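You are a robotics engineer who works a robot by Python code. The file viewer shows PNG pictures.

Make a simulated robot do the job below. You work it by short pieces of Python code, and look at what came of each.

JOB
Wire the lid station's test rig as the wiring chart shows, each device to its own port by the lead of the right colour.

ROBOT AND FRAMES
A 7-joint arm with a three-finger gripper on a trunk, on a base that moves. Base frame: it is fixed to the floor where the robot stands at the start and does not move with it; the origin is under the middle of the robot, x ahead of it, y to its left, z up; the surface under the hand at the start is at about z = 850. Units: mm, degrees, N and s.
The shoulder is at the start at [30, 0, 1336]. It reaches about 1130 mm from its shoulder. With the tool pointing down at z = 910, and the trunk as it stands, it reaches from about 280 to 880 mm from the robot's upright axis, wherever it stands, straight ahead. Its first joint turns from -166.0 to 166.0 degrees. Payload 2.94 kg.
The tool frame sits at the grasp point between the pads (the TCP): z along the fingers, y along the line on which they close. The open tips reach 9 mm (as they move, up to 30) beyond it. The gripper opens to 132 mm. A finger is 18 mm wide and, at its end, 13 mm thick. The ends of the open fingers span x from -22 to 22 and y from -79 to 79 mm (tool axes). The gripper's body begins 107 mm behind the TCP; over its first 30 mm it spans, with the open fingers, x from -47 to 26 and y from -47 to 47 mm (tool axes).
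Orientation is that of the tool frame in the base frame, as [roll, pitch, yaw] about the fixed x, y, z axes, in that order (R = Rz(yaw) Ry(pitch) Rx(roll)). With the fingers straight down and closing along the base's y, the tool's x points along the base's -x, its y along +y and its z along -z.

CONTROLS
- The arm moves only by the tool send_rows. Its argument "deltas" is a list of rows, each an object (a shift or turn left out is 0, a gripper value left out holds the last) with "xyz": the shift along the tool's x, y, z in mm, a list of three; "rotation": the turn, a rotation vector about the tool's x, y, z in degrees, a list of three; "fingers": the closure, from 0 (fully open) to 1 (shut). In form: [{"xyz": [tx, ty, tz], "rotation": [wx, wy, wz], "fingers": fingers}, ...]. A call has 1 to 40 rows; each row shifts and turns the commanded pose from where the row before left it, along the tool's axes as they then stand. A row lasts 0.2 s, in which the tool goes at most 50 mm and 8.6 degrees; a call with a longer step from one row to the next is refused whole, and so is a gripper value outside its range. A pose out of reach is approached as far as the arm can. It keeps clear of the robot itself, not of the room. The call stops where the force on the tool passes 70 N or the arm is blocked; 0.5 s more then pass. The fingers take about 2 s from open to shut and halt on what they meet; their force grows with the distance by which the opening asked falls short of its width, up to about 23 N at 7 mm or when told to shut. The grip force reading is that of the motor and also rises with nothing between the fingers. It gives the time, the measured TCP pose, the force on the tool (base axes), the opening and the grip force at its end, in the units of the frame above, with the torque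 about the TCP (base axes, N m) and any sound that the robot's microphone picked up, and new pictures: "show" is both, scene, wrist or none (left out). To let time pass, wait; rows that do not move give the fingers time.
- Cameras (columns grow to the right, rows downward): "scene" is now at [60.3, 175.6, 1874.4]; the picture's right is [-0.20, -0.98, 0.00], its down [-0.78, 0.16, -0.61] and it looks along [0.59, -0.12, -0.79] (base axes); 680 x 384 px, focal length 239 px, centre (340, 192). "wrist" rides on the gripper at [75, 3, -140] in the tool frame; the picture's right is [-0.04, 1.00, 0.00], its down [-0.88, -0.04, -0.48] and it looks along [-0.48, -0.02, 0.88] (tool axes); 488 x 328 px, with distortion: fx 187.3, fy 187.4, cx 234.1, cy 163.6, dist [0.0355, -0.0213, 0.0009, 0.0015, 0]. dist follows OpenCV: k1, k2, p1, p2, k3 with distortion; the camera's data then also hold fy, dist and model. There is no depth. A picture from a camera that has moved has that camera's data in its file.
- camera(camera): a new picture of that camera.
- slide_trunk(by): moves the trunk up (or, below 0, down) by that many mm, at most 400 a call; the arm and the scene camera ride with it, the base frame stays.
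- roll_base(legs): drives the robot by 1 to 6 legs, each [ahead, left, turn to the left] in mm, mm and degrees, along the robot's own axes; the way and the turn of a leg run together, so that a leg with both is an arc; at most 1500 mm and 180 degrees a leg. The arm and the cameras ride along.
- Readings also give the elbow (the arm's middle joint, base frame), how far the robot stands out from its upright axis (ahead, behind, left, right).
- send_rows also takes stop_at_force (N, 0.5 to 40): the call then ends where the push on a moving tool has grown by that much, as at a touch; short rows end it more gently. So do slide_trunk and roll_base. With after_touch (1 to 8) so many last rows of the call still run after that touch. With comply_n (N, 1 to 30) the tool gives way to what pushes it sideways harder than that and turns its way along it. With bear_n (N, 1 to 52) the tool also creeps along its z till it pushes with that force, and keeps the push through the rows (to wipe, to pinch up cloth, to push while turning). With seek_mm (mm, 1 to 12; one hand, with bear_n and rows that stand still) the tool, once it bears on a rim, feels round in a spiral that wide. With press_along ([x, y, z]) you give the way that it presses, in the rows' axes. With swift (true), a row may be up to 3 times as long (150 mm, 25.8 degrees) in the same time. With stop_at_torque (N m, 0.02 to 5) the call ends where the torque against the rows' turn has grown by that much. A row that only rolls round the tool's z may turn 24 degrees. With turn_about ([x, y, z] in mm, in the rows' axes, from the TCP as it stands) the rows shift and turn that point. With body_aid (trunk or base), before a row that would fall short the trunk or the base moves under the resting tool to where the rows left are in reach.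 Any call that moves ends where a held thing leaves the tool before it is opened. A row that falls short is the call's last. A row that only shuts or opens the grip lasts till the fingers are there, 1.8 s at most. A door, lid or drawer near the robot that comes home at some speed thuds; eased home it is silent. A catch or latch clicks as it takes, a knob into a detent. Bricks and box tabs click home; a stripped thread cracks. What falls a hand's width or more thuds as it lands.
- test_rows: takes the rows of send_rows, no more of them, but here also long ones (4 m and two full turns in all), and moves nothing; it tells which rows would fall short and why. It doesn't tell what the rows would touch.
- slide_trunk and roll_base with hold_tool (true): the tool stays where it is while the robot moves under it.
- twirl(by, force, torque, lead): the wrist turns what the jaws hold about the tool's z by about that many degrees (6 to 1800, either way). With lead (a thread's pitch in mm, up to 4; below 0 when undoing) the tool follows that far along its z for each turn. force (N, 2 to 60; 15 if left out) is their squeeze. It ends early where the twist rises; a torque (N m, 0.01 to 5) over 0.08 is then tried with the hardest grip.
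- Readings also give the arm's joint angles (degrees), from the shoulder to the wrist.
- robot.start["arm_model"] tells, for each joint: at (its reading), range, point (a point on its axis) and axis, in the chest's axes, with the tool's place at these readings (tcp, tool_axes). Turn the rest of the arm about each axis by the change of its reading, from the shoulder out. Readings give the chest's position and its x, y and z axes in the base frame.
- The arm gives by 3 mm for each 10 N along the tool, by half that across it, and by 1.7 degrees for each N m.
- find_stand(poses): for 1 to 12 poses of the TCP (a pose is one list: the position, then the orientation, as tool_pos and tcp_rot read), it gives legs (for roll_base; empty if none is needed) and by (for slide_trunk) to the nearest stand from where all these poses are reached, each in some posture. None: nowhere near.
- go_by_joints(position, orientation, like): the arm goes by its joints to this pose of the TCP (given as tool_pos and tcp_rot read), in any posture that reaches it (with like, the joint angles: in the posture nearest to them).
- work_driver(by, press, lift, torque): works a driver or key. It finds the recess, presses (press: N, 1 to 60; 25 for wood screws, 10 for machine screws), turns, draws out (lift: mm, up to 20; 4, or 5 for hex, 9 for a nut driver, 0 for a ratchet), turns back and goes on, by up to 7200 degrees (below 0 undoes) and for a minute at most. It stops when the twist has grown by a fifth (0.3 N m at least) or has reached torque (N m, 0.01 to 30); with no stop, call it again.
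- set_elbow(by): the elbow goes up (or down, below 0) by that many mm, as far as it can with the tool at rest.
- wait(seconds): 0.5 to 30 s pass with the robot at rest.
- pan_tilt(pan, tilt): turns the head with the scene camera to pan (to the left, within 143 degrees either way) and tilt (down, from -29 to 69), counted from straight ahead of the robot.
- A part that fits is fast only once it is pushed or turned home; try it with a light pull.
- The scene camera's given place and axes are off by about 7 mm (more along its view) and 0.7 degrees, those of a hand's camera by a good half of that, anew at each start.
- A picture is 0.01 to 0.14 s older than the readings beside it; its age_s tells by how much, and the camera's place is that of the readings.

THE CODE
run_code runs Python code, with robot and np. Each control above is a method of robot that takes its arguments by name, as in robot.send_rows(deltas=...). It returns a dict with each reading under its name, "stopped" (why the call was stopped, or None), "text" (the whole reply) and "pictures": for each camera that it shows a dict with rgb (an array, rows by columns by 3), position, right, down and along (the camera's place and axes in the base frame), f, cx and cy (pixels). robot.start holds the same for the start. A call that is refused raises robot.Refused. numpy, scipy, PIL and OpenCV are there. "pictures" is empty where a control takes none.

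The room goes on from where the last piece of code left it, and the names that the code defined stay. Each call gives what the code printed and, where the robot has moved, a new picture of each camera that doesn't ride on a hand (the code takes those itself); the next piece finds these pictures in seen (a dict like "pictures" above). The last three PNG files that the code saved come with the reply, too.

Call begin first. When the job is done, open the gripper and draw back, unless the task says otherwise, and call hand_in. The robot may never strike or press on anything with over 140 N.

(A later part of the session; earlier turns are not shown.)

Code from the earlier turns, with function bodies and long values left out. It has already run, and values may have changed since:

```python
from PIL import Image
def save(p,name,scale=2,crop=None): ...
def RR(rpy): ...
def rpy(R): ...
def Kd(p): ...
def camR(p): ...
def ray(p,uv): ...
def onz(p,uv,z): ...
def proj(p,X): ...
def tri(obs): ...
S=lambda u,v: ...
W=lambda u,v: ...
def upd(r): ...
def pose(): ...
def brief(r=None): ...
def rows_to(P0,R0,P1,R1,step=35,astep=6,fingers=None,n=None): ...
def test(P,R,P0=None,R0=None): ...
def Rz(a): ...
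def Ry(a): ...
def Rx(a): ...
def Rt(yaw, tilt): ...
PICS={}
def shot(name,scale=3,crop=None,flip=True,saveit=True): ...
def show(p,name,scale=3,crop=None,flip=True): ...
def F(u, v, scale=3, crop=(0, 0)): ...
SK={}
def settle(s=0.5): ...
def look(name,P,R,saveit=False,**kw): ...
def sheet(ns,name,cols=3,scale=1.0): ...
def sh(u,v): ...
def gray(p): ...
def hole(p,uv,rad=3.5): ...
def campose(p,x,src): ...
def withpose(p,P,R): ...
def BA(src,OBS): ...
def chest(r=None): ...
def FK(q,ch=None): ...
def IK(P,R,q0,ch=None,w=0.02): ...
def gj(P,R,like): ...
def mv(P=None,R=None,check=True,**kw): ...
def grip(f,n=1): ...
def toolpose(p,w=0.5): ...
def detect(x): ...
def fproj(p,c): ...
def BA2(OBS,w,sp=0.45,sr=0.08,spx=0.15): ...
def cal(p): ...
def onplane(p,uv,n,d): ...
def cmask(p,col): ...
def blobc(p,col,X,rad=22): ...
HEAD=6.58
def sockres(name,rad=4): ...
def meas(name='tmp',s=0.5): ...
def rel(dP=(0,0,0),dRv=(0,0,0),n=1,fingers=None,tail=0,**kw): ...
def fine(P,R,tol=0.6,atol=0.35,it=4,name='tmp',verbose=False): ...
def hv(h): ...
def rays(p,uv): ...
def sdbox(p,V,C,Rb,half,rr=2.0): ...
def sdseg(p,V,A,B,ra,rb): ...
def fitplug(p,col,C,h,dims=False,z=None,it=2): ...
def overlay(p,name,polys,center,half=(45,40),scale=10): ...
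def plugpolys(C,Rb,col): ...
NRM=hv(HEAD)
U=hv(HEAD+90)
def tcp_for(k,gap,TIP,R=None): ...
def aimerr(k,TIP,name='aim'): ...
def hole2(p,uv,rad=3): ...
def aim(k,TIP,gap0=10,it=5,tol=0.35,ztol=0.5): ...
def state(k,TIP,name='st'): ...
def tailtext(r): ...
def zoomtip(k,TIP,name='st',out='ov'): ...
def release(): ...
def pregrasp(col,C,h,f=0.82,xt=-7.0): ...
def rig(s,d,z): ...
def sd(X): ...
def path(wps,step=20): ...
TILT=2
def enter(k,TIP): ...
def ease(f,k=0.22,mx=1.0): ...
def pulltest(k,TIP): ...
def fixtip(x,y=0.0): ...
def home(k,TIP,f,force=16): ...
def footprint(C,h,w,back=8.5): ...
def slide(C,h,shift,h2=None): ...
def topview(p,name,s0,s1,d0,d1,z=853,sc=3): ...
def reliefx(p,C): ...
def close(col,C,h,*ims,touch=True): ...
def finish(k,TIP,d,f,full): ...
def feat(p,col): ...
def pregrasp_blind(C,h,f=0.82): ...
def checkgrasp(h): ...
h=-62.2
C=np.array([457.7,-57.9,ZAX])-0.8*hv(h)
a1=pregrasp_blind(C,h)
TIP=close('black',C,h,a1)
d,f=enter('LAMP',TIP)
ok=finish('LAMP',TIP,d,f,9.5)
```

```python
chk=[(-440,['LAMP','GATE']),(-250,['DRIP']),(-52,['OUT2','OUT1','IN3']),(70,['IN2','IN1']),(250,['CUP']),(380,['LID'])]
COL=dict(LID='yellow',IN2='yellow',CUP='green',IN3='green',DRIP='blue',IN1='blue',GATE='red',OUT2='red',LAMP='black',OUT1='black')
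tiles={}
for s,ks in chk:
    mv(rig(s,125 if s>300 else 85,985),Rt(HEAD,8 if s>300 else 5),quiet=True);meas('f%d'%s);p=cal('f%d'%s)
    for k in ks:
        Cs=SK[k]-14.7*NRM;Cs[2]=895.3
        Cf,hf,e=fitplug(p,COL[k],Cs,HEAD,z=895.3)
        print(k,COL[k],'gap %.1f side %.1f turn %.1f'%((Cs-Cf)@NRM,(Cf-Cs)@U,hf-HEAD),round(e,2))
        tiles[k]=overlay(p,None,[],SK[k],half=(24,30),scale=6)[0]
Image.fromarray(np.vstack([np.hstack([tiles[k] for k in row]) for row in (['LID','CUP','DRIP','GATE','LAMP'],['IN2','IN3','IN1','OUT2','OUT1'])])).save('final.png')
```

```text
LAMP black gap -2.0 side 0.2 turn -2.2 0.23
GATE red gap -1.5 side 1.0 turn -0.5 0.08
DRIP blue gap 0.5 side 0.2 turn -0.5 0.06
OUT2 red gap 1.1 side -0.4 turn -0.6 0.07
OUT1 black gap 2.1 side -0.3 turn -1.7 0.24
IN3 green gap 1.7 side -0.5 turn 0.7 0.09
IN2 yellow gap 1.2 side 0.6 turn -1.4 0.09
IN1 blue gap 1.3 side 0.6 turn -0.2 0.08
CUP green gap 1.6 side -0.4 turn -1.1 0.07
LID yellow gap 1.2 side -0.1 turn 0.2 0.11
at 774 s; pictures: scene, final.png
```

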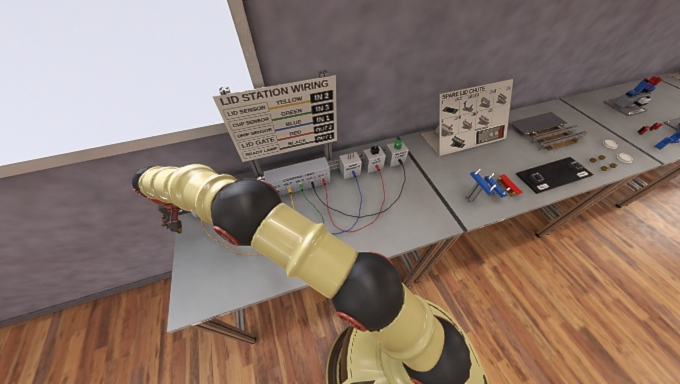

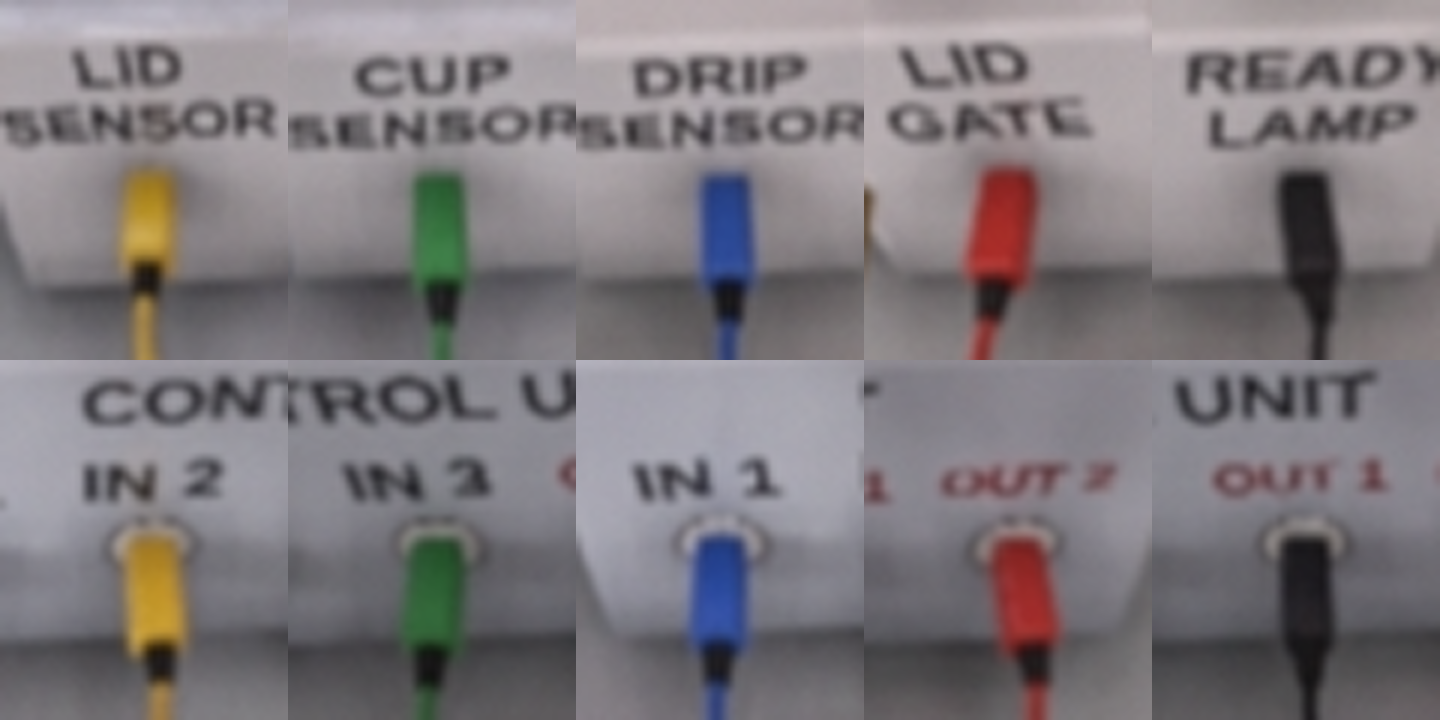

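```python
mv(rig(250,260,1080),Rt(HEAD,5),quiet=True)
mv([480,-120,1130],Rt(0,5),fingers=0.0,quiet=True);settle(2);brief()
save(robot.camera(camera='scene')['pictures']['scene'],'s.png',5,(160,60,450,300))
```

```text
t 781.5 pos [480.2, -120.6, 1129.5] rot [179.8, 4.7, -179.9] F [-0.4, -0.6, -0.6] T [-0.01, 0.01, -0.03] w 132.3 ff 0.0 stop None J [22.2, -15.7, 28.8, 111.5, 2.5, 51.0, -24.0]
at 782 s; pictures: scene, s.png
```

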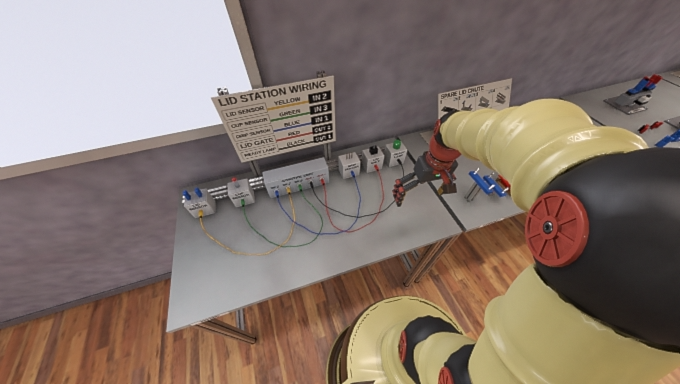

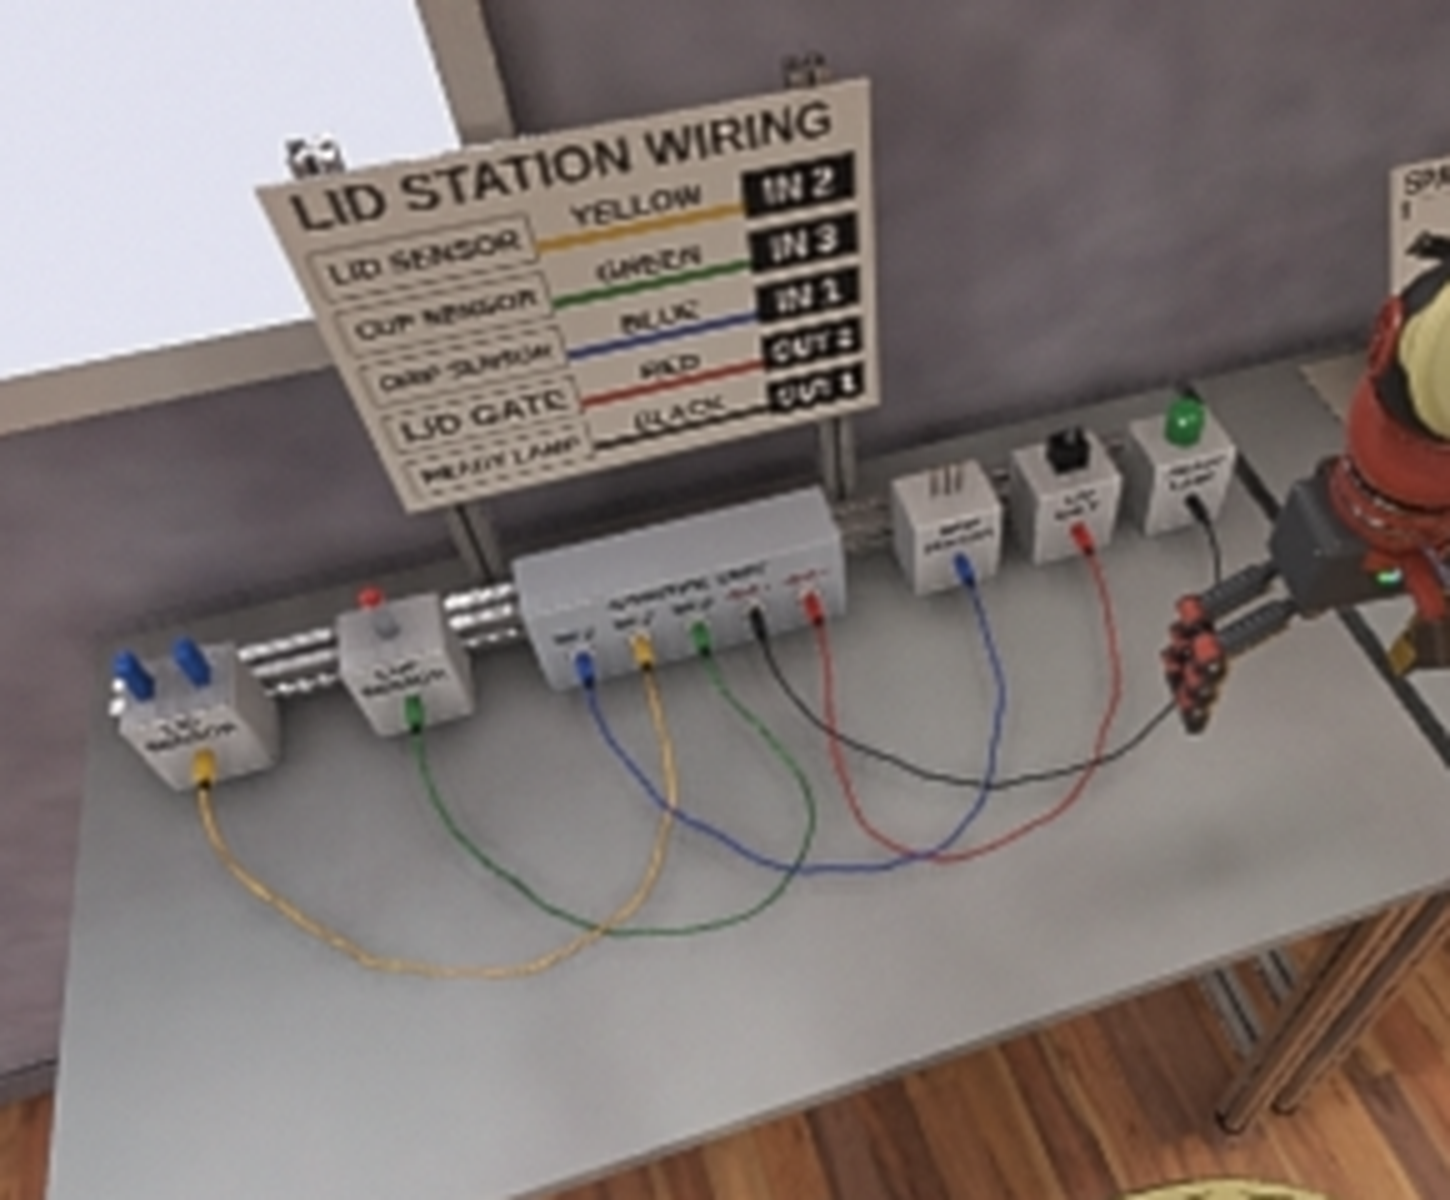

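Request:
hand_in()

```text
Handed in.
```

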